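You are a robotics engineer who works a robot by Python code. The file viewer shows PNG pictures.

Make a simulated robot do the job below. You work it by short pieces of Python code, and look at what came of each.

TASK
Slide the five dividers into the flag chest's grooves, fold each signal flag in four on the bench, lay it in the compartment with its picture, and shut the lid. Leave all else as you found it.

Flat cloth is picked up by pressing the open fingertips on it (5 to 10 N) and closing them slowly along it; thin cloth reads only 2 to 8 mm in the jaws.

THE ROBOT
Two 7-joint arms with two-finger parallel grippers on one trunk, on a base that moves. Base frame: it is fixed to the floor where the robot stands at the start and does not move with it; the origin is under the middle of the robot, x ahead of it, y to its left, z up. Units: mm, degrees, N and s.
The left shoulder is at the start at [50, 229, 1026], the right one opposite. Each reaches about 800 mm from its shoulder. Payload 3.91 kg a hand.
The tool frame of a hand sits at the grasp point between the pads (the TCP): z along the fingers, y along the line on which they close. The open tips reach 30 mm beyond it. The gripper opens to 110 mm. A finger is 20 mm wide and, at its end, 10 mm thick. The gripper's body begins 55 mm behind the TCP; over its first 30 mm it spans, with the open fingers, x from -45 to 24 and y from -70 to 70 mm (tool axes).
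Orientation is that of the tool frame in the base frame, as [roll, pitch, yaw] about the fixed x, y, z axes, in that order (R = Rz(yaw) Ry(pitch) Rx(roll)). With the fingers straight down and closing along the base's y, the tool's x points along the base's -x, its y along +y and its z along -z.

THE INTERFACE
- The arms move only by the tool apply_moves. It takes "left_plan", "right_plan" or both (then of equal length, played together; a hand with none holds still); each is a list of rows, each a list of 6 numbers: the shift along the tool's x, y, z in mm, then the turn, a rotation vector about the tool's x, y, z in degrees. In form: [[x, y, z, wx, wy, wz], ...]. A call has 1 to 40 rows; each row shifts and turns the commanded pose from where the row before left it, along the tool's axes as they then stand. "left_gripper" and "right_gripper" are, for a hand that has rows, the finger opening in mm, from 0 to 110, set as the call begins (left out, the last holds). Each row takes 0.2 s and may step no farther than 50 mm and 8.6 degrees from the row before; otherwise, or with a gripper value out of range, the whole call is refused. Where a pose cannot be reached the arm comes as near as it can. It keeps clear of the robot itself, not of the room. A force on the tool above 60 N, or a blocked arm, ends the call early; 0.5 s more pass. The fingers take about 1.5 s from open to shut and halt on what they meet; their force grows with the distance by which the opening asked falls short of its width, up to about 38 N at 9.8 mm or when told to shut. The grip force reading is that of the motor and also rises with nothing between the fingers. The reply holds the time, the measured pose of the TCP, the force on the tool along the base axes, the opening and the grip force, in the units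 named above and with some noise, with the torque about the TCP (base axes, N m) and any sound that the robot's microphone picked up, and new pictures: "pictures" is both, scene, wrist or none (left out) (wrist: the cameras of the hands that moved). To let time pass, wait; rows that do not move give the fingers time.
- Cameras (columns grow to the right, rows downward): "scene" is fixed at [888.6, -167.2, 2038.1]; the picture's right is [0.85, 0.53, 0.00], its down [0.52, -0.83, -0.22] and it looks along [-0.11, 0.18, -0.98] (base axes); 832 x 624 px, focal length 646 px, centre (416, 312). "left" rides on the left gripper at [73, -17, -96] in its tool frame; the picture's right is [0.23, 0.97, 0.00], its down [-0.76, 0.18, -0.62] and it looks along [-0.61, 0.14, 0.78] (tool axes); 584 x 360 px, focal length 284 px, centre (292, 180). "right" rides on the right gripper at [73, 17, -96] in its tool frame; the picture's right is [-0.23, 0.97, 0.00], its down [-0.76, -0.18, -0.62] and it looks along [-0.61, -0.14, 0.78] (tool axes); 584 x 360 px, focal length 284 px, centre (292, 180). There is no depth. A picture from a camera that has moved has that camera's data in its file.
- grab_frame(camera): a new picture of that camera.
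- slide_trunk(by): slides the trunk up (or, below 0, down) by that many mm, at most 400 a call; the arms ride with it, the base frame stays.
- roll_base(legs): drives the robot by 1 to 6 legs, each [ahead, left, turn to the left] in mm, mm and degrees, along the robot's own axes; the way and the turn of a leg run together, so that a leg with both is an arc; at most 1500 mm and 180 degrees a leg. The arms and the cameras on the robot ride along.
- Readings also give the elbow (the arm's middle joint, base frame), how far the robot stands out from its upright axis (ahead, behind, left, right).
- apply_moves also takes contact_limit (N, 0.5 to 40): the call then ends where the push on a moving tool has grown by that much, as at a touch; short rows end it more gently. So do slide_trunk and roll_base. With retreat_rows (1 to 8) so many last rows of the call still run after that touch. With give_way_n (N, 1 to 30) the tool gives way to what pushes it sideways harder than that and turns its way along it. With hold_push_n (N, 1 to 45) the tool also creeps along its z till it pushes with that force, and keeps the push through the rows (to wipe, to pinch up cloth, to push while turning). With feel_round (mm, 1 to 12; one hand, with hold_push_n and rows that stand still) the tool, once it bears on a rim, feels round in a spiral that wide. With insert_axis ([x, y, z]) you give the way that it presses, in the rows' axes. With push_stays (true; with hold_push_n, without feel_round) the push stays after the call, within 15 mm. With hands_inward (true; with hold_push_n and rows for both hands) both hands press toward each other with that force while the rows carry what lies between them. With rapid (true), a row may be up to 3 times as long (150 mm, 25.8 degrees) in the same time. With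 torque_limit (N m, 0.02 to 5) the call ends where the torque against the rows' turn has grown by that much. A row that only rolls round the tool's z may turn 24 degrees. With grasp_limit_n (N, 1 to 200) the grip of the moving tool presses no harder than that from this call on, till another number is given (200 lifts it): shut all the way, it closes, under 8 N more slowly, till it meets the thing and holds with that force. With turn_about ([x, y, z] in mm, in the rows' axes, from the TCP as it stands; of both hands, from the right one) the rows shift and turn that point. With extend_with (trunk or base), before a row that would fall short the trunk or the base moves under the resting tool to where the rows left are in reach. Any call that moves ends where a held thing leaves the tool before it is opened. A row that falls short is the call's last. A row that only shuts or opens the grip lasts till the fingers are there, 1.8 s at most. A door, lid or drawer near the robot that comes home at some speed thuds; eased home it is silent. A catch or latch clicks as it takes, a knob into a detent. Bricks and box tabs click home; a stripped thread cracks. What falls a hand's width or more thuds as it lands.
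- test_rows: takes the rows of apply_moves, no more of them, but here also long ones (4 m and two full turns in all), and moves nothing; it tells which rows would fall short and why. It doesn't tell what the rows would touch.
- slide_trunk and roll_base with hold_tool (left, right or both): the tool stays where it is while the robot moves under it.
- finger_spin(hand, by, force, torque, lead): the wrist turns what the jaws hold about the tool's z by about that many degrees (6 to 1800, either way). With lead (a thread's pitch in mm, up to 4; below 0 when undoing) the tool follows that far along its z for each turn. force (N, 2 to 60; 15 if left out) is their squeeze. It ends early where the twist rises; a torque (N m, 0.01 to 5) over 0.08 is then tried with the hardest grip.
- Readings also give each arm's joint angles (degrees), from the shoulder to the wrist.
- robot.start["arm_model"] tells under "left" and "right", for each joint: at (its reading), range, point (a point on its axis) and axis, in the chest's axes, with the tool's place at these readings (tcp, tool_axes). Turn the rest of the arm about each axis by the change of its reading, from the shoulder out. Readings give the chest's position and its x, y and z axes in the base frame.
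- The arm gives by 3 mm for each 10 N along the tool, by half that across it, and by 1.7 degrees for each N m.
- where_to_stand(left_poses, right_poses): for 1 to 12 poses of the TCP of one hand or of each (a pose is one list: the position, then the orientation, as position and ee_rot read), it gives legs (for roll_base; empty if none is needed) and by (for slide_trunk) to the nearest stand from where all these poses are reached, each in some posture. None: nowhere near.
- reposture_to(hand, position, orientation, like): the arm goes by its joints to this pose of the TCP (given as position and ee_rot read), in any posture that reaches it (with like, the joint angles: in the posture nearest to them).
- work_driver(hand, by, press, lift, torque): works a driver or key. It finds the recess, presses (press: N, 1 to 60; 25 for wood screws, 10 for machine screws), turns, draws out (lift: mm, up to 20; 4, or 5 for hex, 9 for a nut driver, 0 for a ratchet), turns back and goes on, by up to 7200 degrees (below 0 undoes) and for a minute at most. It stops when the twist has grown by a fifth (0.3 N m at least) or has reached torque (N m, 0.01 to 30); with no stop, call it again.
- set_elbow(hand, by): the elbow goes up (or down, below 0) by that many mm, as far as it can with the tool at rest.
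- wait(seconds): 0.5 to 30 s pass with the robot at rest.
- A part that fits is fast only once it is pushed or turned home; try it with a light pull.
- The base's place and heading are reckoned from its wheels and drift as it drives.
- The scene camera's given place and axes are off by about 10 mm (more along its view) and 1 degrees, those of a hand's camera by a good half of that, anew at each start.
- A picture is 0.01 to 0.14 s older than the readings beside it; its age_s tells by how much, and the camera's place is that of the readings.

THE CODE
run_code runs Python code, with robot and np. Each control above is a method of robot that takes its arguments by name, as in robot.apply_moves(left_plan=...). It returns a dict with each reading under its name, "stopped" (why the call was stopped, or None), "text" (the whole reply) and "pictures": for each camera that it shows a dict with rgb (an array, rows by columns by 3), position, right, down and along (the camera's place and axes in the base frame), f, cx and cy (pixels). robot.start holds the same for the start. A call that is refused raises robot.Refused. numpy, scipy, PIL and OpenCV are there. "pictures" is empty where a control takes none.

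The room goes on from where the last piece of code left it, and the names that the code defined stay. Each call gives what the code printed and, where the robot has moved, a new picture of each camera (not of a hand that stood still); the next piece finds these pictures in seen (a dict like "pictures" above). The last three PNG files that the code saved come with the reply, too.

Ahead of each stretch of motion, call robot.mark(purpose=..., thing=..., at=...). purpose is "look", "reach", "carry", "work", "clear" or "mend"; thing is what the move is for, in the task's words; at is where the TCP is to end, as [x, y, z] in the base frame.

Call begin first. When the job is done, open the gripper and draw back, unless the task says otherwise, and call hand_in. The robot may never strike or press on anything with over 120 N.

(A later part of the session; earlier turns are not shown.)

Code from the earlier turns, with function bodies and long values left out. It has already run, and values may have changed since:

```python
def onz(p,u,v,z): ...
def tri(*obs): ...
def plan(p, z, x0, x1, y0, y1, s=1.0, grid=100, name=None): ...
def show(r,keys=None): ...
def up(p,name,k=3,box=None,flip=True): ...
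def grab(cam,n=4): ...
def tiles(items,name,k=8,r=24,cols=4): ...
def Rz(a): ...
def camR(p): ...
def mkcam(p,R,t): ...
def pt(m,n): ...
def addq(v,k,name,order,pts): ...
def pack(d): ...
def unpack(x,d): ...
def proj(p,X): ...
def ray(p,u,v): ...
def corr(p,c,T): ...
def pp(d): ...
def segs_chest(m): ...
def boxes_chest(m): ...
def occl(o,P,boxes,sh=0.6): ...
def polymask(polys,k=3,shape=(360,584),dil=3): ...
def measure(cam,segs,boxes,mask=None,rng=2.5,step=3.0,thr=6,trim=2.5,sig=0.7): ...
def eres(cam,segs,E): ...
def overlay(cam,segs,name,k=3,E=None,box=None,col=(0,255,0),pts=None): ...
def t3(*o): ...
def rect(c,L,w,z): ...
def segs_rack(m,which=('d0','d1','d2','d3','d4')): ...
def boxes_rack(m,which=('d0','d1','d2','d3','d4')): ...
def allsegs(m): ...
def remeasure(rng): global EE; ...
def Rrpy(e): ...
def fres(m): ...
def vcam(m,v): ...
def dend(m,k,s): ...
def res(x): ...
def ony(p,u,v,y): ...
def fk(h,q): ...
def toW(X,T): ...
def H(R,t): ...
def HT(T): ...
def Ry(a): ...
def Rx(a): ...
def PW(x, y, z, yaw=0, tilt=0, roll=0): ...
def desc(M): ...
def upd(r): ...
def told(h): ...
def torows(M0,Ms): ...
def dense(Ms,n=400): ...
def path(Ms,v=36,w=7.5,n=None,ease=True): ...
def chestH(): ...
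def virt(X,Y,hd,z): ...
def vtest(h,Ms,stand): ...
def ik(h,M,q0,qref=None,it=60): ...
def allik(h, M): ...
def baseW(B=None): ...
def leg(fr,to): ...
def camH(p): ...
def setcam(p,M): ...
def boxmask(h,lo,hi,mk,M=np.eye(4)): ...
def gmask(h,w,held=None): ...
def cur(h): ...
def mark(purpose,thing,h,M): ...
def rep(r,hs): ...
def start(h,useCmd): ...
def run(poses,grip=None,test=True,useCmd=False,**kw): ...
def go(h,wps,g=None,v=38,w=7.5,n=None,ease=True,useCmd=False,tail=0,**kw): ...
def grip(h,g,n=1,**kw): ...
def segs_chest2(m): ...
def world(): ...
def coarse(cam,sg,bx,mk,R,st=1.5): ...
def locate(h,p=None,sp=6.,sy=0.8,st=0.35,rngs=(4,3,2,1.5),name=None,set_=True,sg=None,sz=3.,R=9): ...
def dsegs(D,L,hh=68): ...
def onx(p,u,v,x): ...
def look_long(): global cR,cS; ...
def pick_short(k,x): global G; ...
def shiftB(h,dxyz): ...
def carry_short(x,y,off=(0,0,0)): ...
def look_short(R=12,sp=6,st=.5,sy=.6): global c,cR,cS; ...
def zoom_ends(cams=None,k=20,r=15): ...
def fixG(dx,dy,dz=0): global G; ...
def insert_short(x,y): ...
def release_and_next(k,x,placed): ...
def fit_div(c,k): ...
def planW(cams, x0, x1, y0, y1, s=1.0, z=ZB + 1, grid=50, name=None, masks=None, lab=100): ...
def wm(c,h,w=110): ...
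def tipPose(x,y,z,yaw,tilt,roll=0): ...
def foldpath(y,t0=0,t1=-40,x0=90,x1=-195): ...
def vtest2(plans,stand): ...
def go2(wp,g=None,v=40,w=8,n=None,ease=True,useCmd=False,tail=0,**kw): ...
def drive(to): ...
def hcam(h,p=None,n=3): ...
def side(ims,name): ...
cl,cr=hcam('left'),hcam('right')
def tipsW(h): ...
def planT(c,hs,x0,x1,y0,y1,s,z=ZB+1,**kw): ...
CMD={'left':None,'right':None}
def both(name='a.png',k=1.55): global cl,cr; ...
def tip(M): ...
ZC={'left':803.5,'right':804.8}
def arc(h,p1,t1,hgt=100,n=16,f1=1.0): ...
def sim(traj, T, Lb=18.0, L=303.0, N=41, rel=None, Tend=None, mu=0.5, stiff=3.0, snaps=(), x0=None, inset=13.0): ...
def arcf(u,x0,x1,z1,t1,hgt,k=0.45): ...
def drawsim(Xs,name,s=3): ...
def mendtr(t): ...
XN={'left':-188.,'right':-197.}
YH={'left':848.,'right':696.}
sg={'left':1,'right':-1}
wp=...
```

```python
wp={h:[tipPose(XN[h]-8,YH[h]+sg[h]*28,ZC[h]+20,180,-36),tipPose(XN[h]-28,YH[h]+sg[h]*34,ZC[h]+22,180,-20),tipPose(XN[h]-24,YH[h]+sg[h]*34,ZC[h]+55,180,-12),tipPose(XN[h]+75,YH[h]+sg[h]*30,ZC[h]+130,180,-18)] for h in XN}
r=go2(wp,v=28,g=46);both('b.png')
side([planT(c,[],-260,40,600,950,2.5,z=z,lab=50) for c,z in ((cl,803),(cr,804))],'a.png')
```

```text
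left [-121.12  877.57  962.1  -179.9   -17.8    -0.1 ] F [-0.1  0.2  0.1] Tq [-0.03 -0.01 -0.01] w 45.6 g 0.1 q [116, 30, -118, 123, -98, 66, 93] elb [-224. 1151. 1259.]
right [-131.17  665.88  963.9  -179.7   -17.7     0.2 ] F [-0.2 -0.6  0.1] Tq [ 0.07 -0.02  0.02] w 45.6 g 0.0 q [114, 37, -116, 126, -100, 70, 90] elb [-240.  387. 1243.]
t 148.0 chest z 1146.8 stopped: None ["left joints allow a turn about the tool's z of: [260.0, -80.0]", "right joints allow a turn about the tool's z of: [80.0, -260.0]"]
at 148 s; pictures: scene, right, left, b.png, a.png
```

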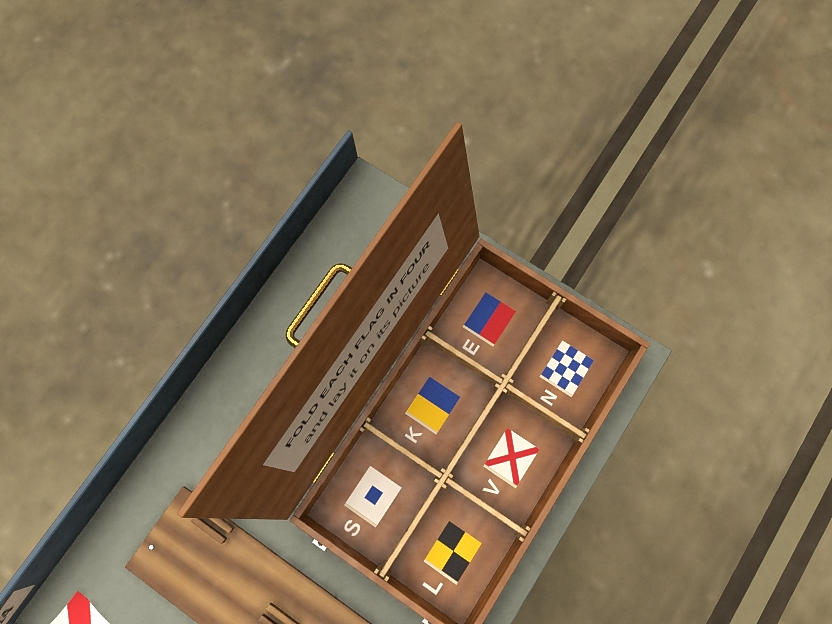

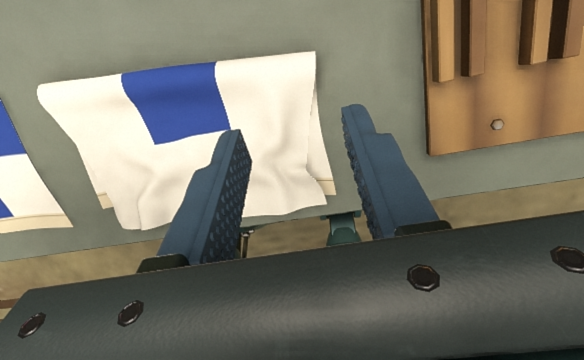

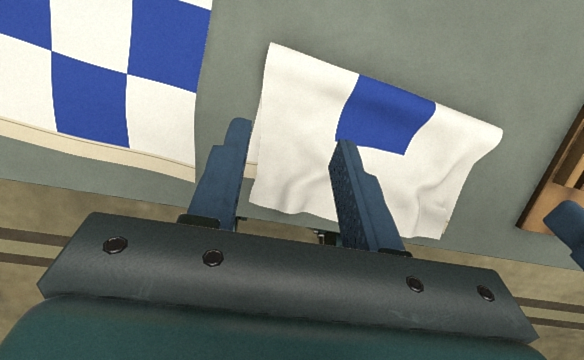

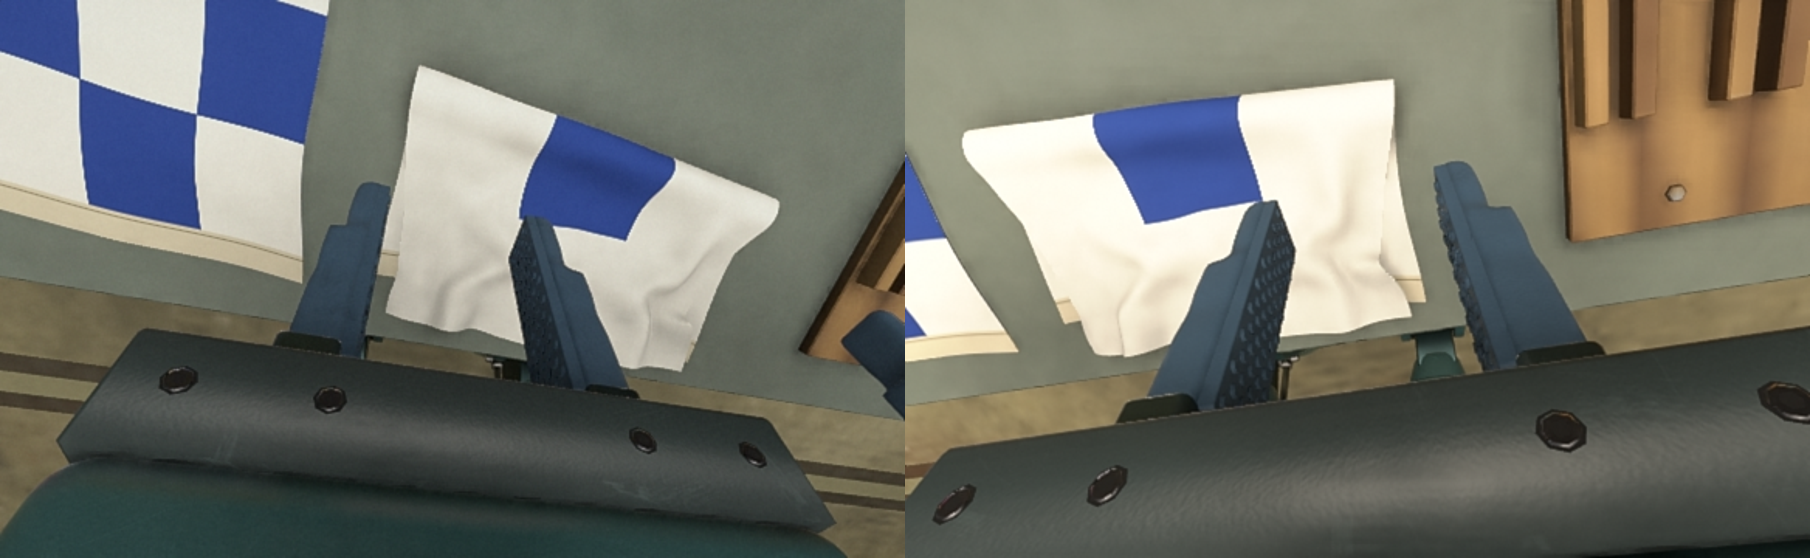

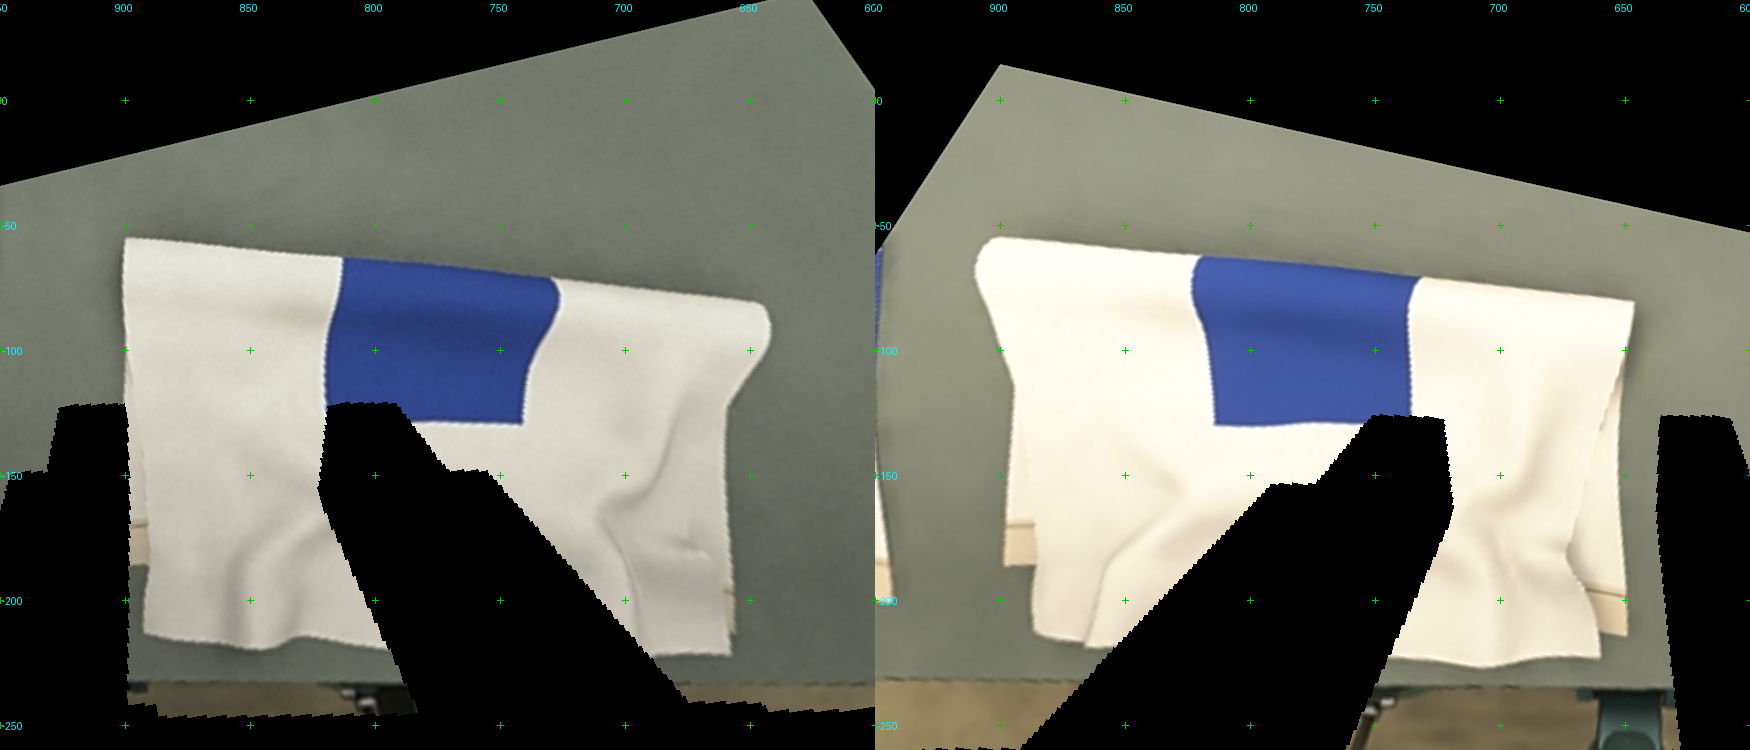

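```python
pl=tipPose(-146,688,ZC['left']+24,176,0);pr=PW(-135,500,985,180,-15,-25)
mark('reach','signal flag S','left',pl)
r=go2({'left':[tipPose(-140,730,ZC['left']+85,177,-5),pl],'right':[pr]},g={'left':36,'right':110},v=32);both('b.png')
side([planT(c,['left'],-260,-20,600,930,2.7,z=801,lab=50) for c in (cl,cr)],'a.png')
```

```text
left [-146.77  687.47  856.9   176.1    -0.      0.1 ] F [0.2 0.2 0.1] Tq [-0.02  0.02  0.  ] w 35.7 g 0.1 q [95, -5, -114, 86, -83, 66, 85] elb [-171.  964. 1164.]
right [-135.72  499.56  984.5   179.9   -15.1   -25.2 ] F [-0.   0.1  0. ] Tq [-0.02  0.02  0.  ] w 110.2 g 0.1 q [116, 84, -116, 122, -76, 62, 31] elb [-430.  252. 1161.]
t 150.3 chest z 1146.7 stopped: None ["left joints allow a turn about the tool's z of: [250.0, -90.0]", "right joints allow a turn about the tool's z of: [140.0, -200.0]"]
at 150 s; pictures: scene, right, left, b.png, a.png
```

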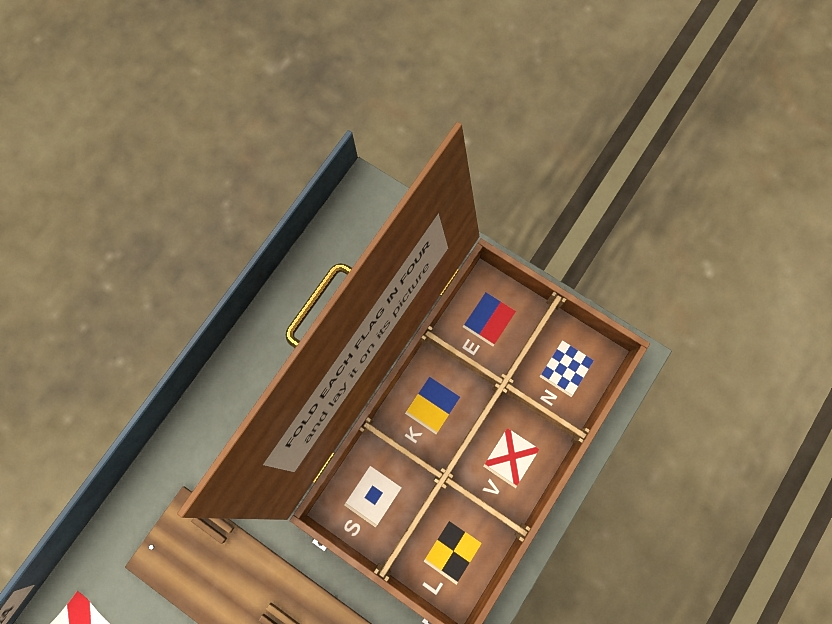

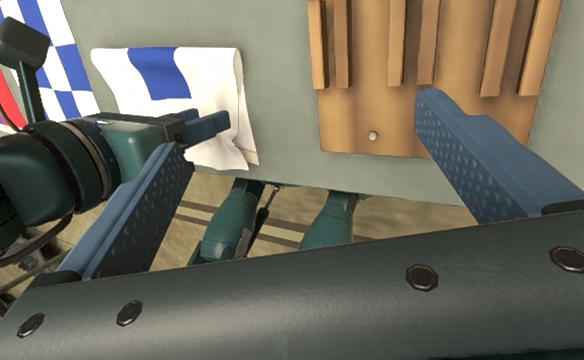

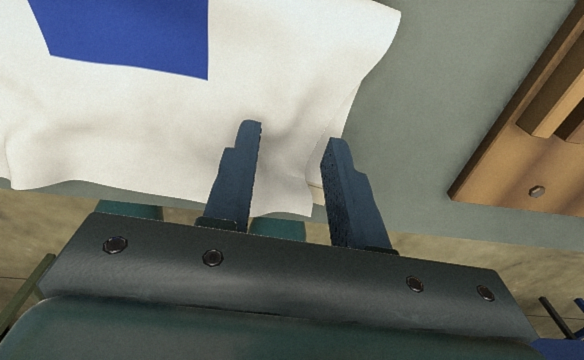

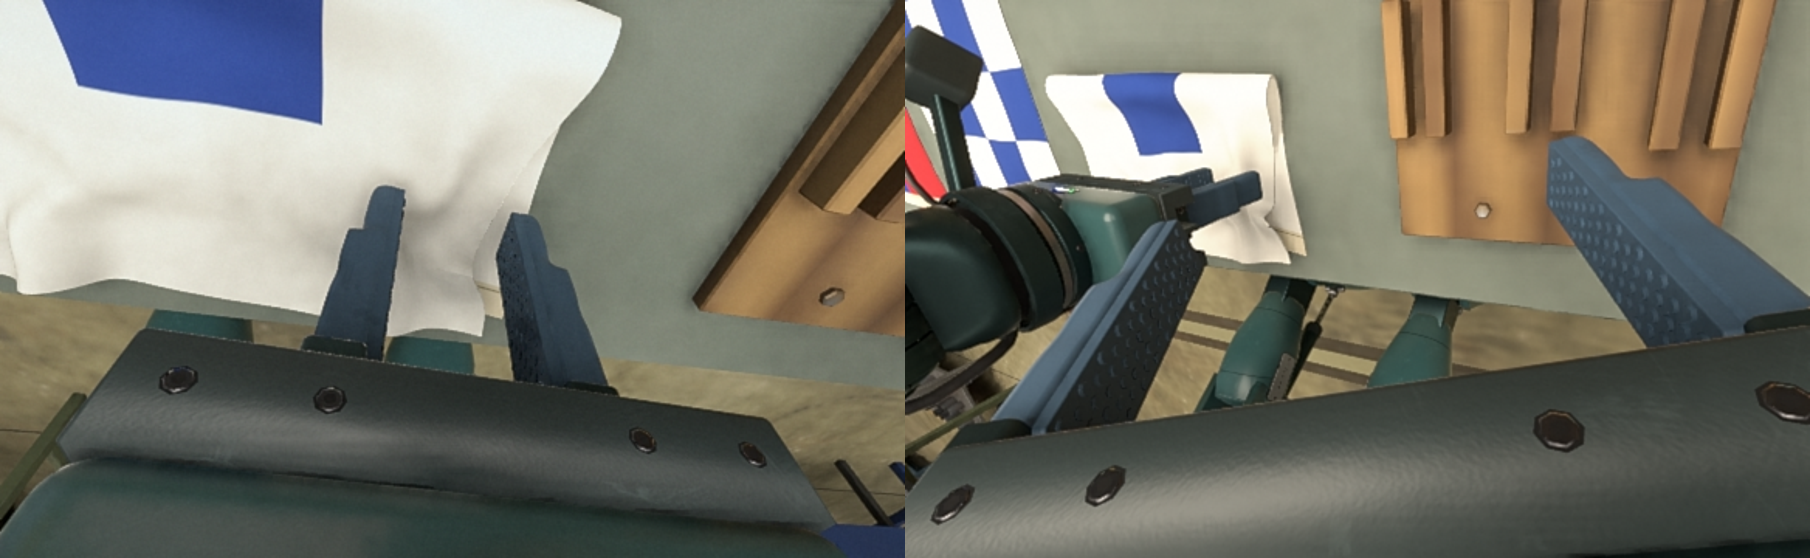

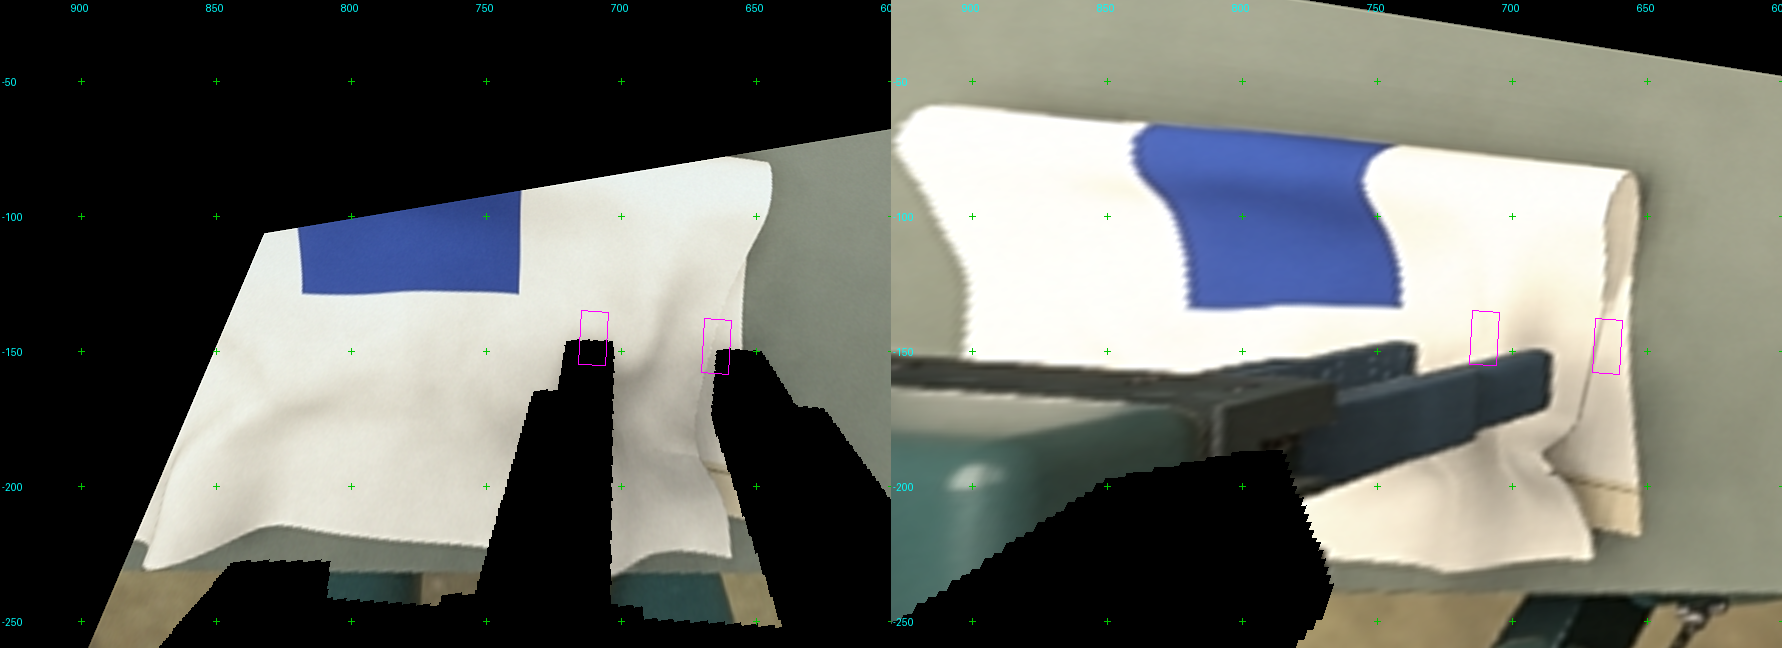

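```python
def press(P,n=2,still=5,f=7):
    r=run({h:path([cur(h),P[h]],n=n,ease=False)+[P[h]]*still for h in P},hold_push_n=f);return r
def pinch(dy,f=7,lim=20):
    a={}
    for h,d in dy.items(): a[h+'_plan']=[[0,d/5,0,0,0,0]]*5+[[0]*6]*2;a[h+'_gripper']=0;CMD[h]=None
    r=upd(robot.apply_moves(**a,hold_push_n=f,grasp_limit_n=lim));rep(r,list(dy));return r
P={'left':tipPose(-146,689,ZC['left']+5,176,0)}
mark('work','signal flag S','left',P['left'])
press(P);pinch({'left':-15});both('b.png')
```

```text
left [-146.2   688.74  832.3   176.2    -0.1     0.1 ] F [-0.4  1.9  8. ] Tq [0.04 0.02 0.01] w 35.4 g 0.0 q [92, -6, -116, 84, -85, 64, 85] elb [-172.  961. 1149.]
t 151.9 chest z 1146.6 stopped: None ["left joints allow a turn about the tool's z of: [250.0, -90.0]"]
left [-144.49  703.8   832.3   175.9    -0.4    -0.  ] F [0.1 1.4 7.1] Tq [0.05 0.04 0.  ] w 2.4 g 19.7 q [93, -4, -116, 87, -86, 64, 85] elb [-169.  974. 1152.]
t 154.4 chest z 1146.7 stopped: None ["left joints allow a turn about the tool's z of: [250.0, -90.0]"]
at 154 s; pictures: scene, left, b.png
```

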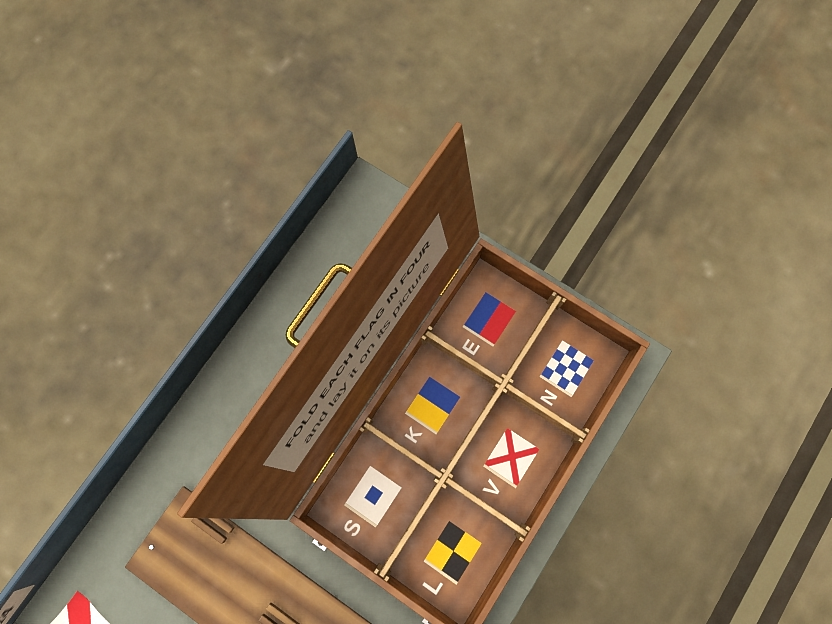

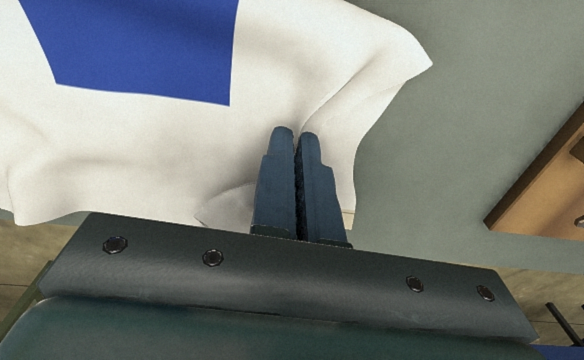

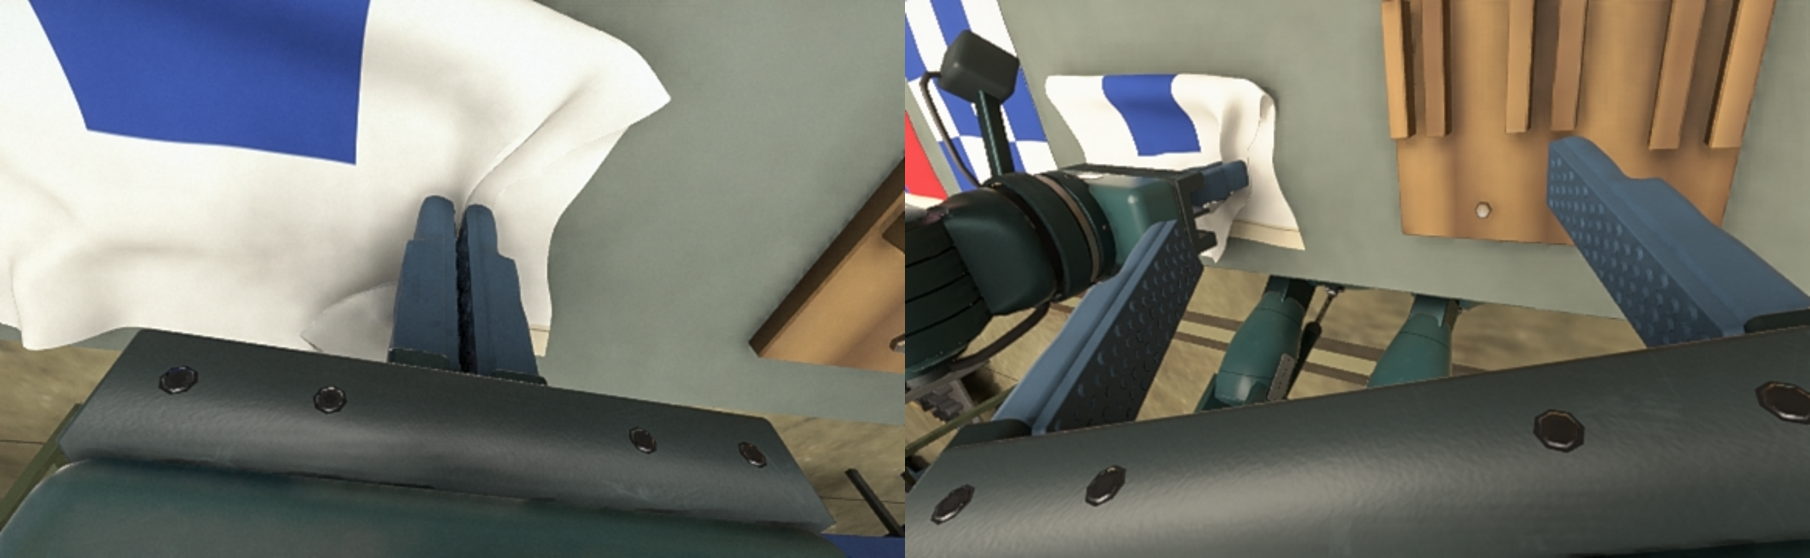

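```python
side([planT(c,['left'],-260,-40,620,820,4,z=801,lab=50) for c in (cl,cr)],'a.png')
up(cr,'b.png',7,box=(130,30,300,190),flip=False)
up(cl,'c.png',4,box=(150,10,460,250),flip=False)
```

```text
at 154 s; pictures: a.png, b.png, c.png
```

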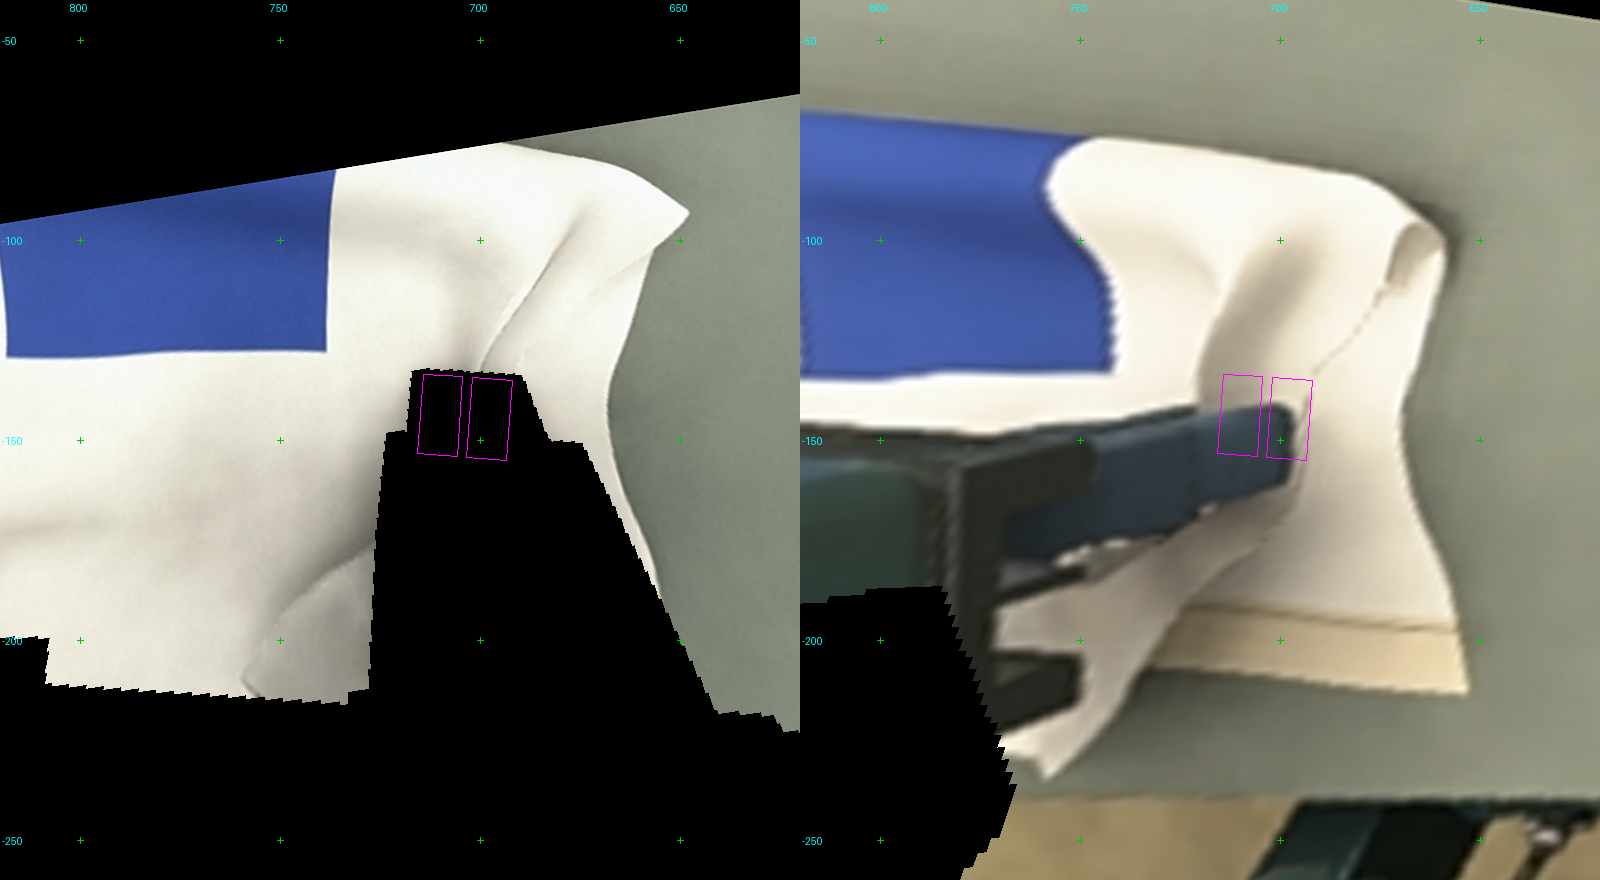

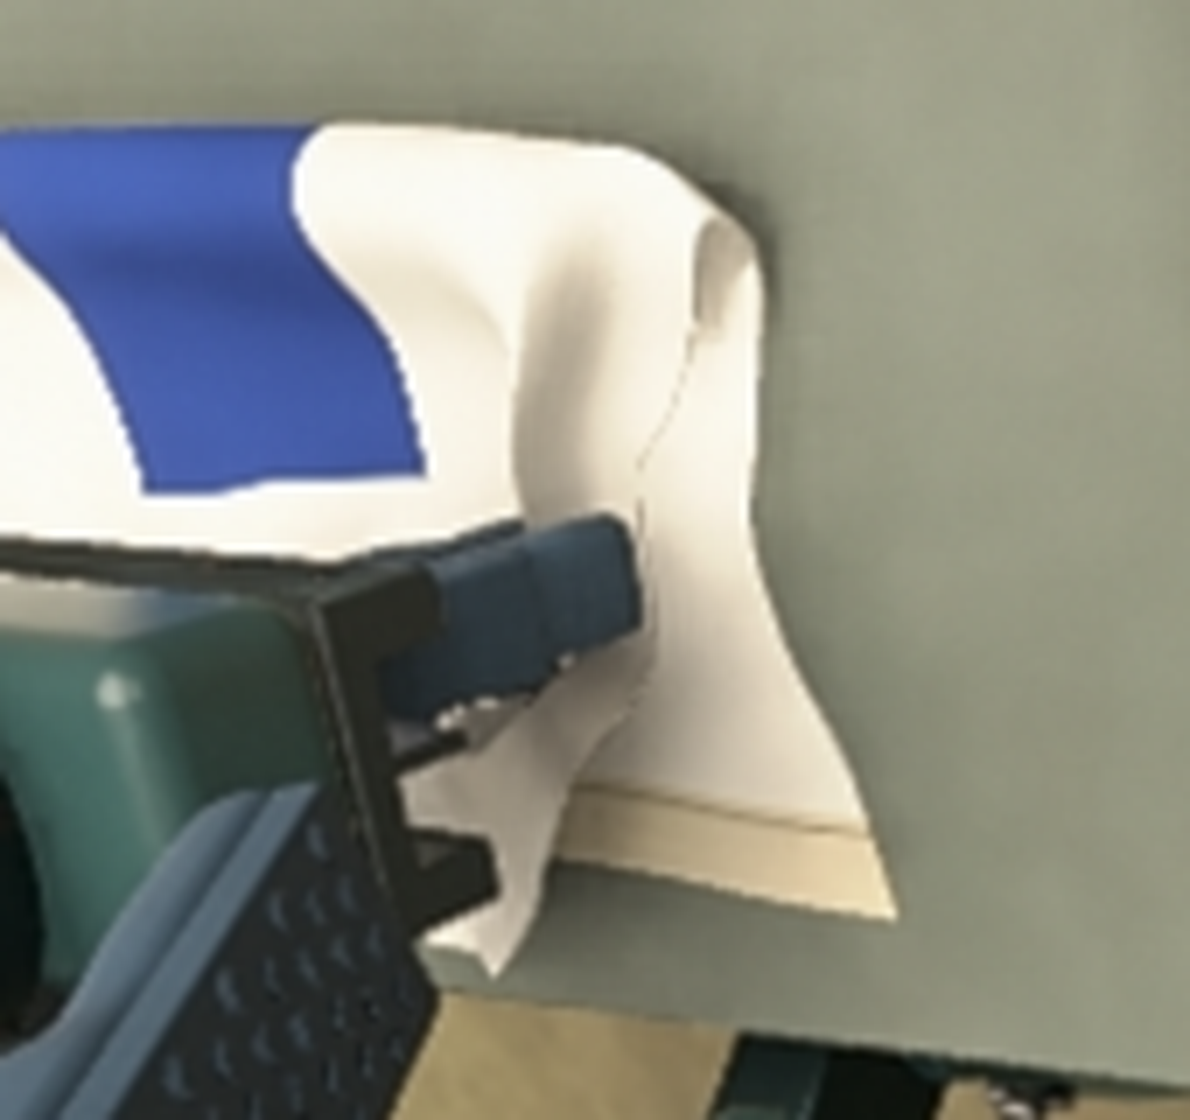

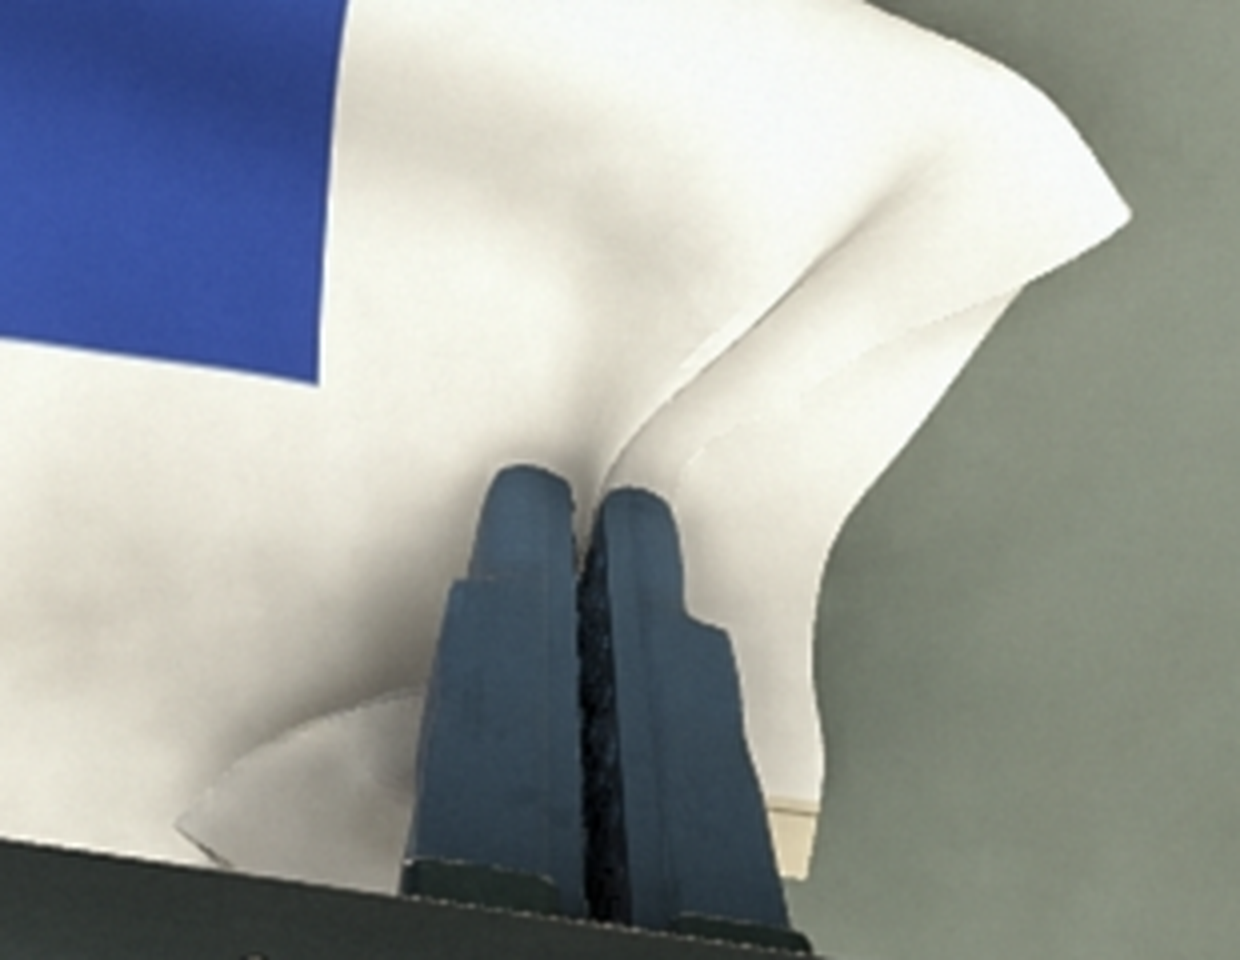

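```python
tg=tipPose(-143.5,716,ZC['left']+28,176,0,6)
mark('work','signal flag S','left',tg)
go('left',[tg],n=3);both('b.png')
up(cr,'c.png',7,box=(130,30,300,190),flip=False)
```

```text
left [-143.69  718.87  857.9   176.      0.4     6.  ] F [0.3 0.1 0. ] Tq [ 0.01  0.03 -0.01] w 2.4 g 19.7 q [95, 4, -113, 94, -86, 61, 84] elb [-167. 1014. 1165.]
t 155.5 chest z 1146.6 stopped: None ["left joints allow a turn about the tool's z of: [250.0, -90.0]"]
at 156 s; pictures: scene, left, b.png, c.png
```

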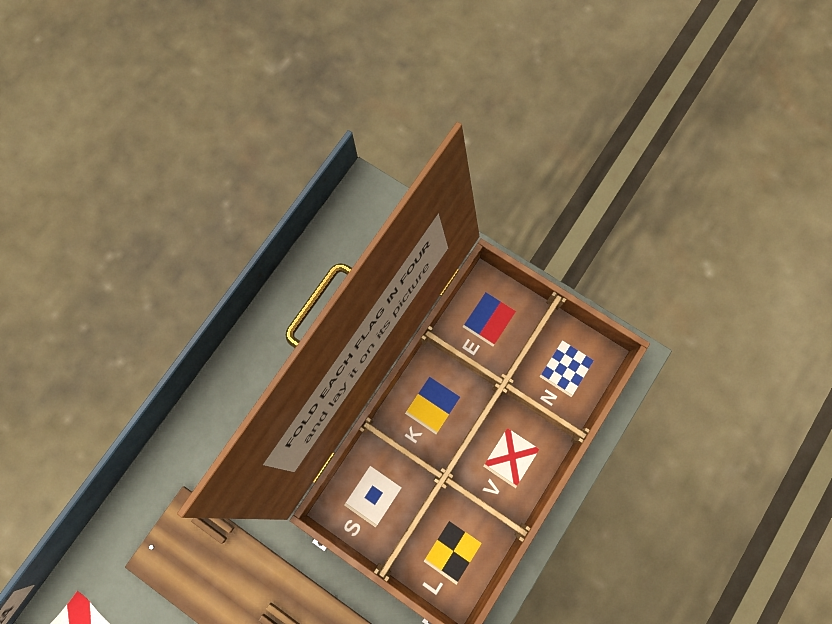

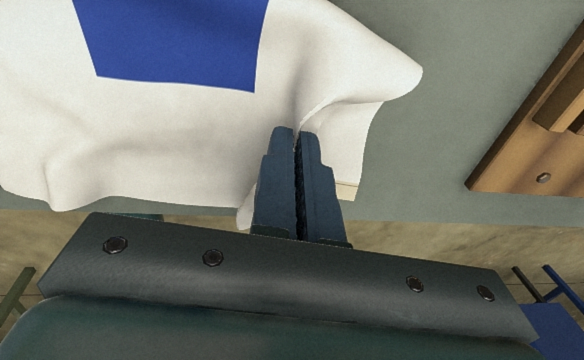

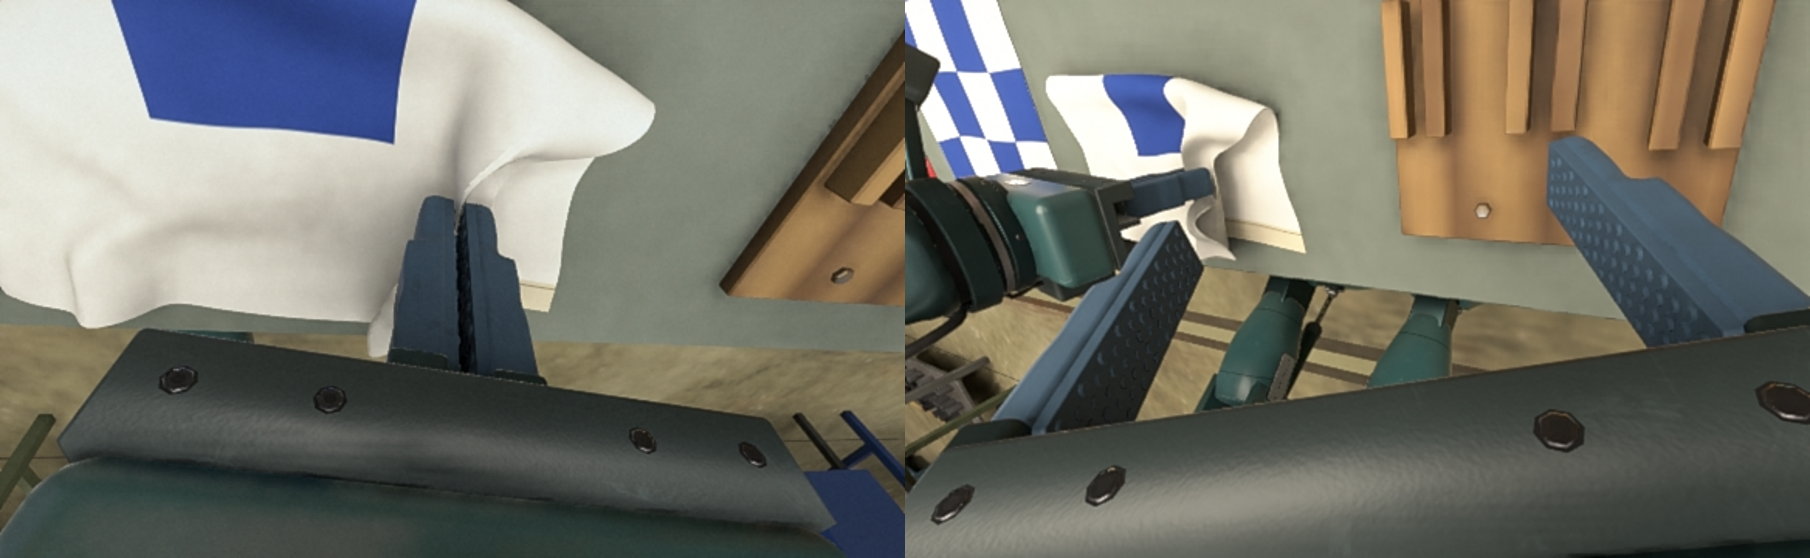

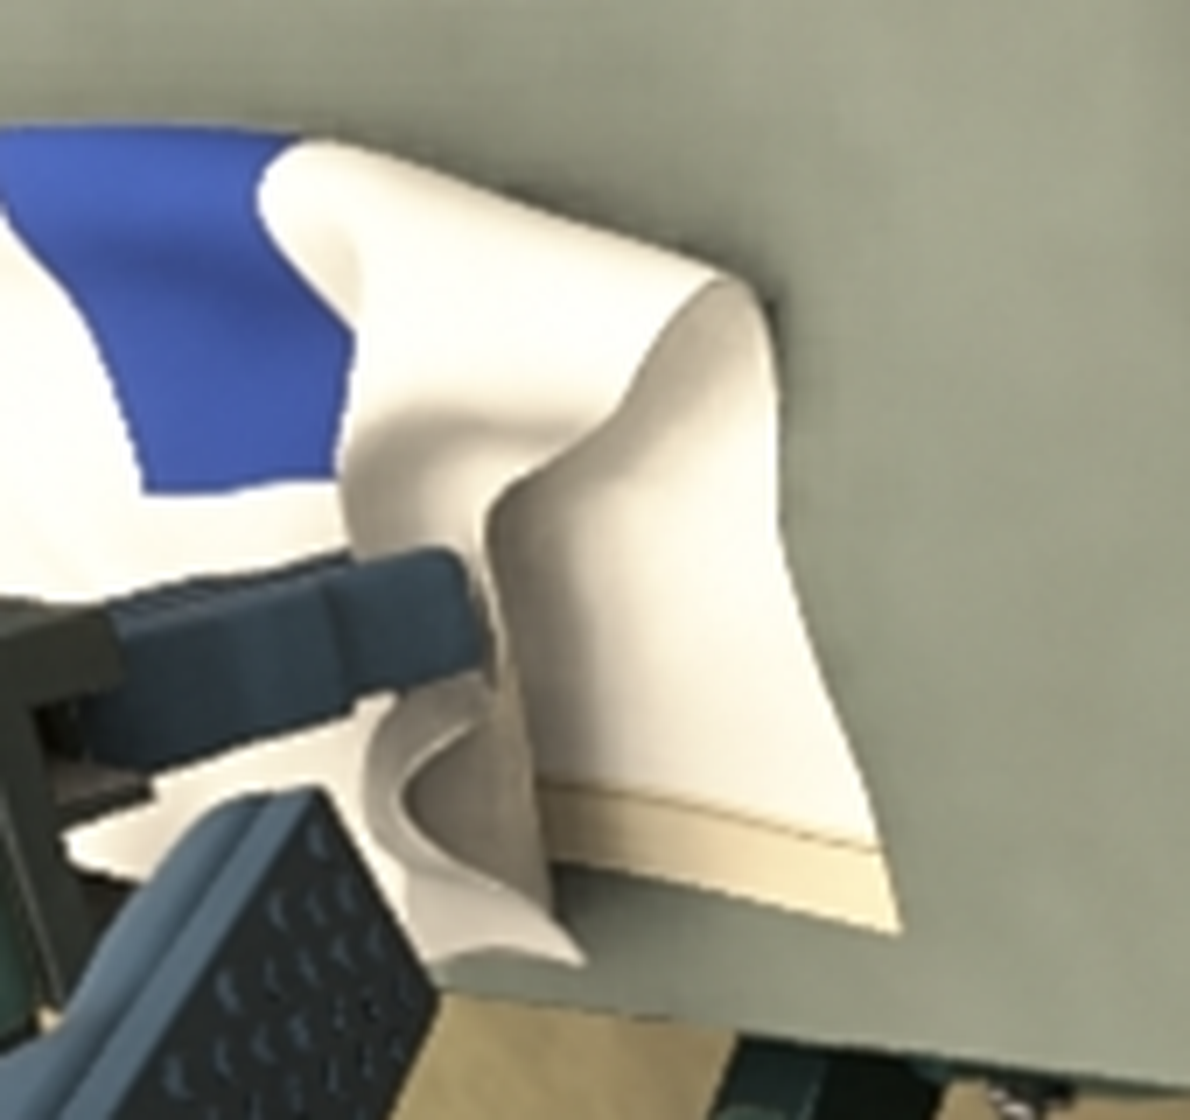

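```python
P={'left':tipPose(-144.5,702,ZC['left']+2,176,0)}
mark('mend','signal flag S','left',P['left'])
press(P,n=3,still=3,f=4)
r=upd(robot.apply_moves(left_plan=[[0,3,0,0,0,0]]*5,left_gripper=36,hold_push_n=4));rep(r,['left'])
tg=tipPose(-146,674,ZC['left']+14,176,0,-3)
go('left',[tipPose(-145.5,686,ZC['left']+14,176,0,-1),tg],n=3,g=44);both('b.png')
side([planT(c,['left'],-260,-40,620,820,4,z=801,lab=50) for c in (cl,cr)],'a.png')
```

```text
left [-144.07  701.74  832.3   176.     -0.2    -0.1 ] F [-0.4  1.2  5.2] Tq [0.03 0.04 0.  ] w 2.4 g 20.0 q [92, -4, -116, 87, -86, 64, 85] elb [-170.  972. 1151.]
t 157.1 chest z 1146.7 stopped: None ["left joints allow a turn about the tool's z of: [250.0, -90.0]"]
left [-145.81  686.97  832.3   176.     -0.3    -0.2 ] F [0.2 1.9 4.8] Tq [-0.04  0.02 -0.01] w 36.0 g 0.0 q [92, -6, -115, 84, -85, 65, 85] elb [-172.  959. 1148.]
t 158.5 chest z 1146.7 stopped: None ["left joints allow a turn about the tool's z of: [250.0, -90.0]"]
left [-145.36  672.43  846.4   176.      0.1    -2.9 ] F [-0.   0.2 -0.1] Tq [-0.03 -0.   -0.01] w 44.2 g 0.1 q [93, -10, -114, 80, -83, 70, 84] elb [-176.  938. 1153.]
t 159.4 chest z 1146.6 stopped: None ["left joints allow a turn about the tool's z of: [250.0, -90.0]"]
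at 159 s; pictures: scene, left, b.png, a.png
```

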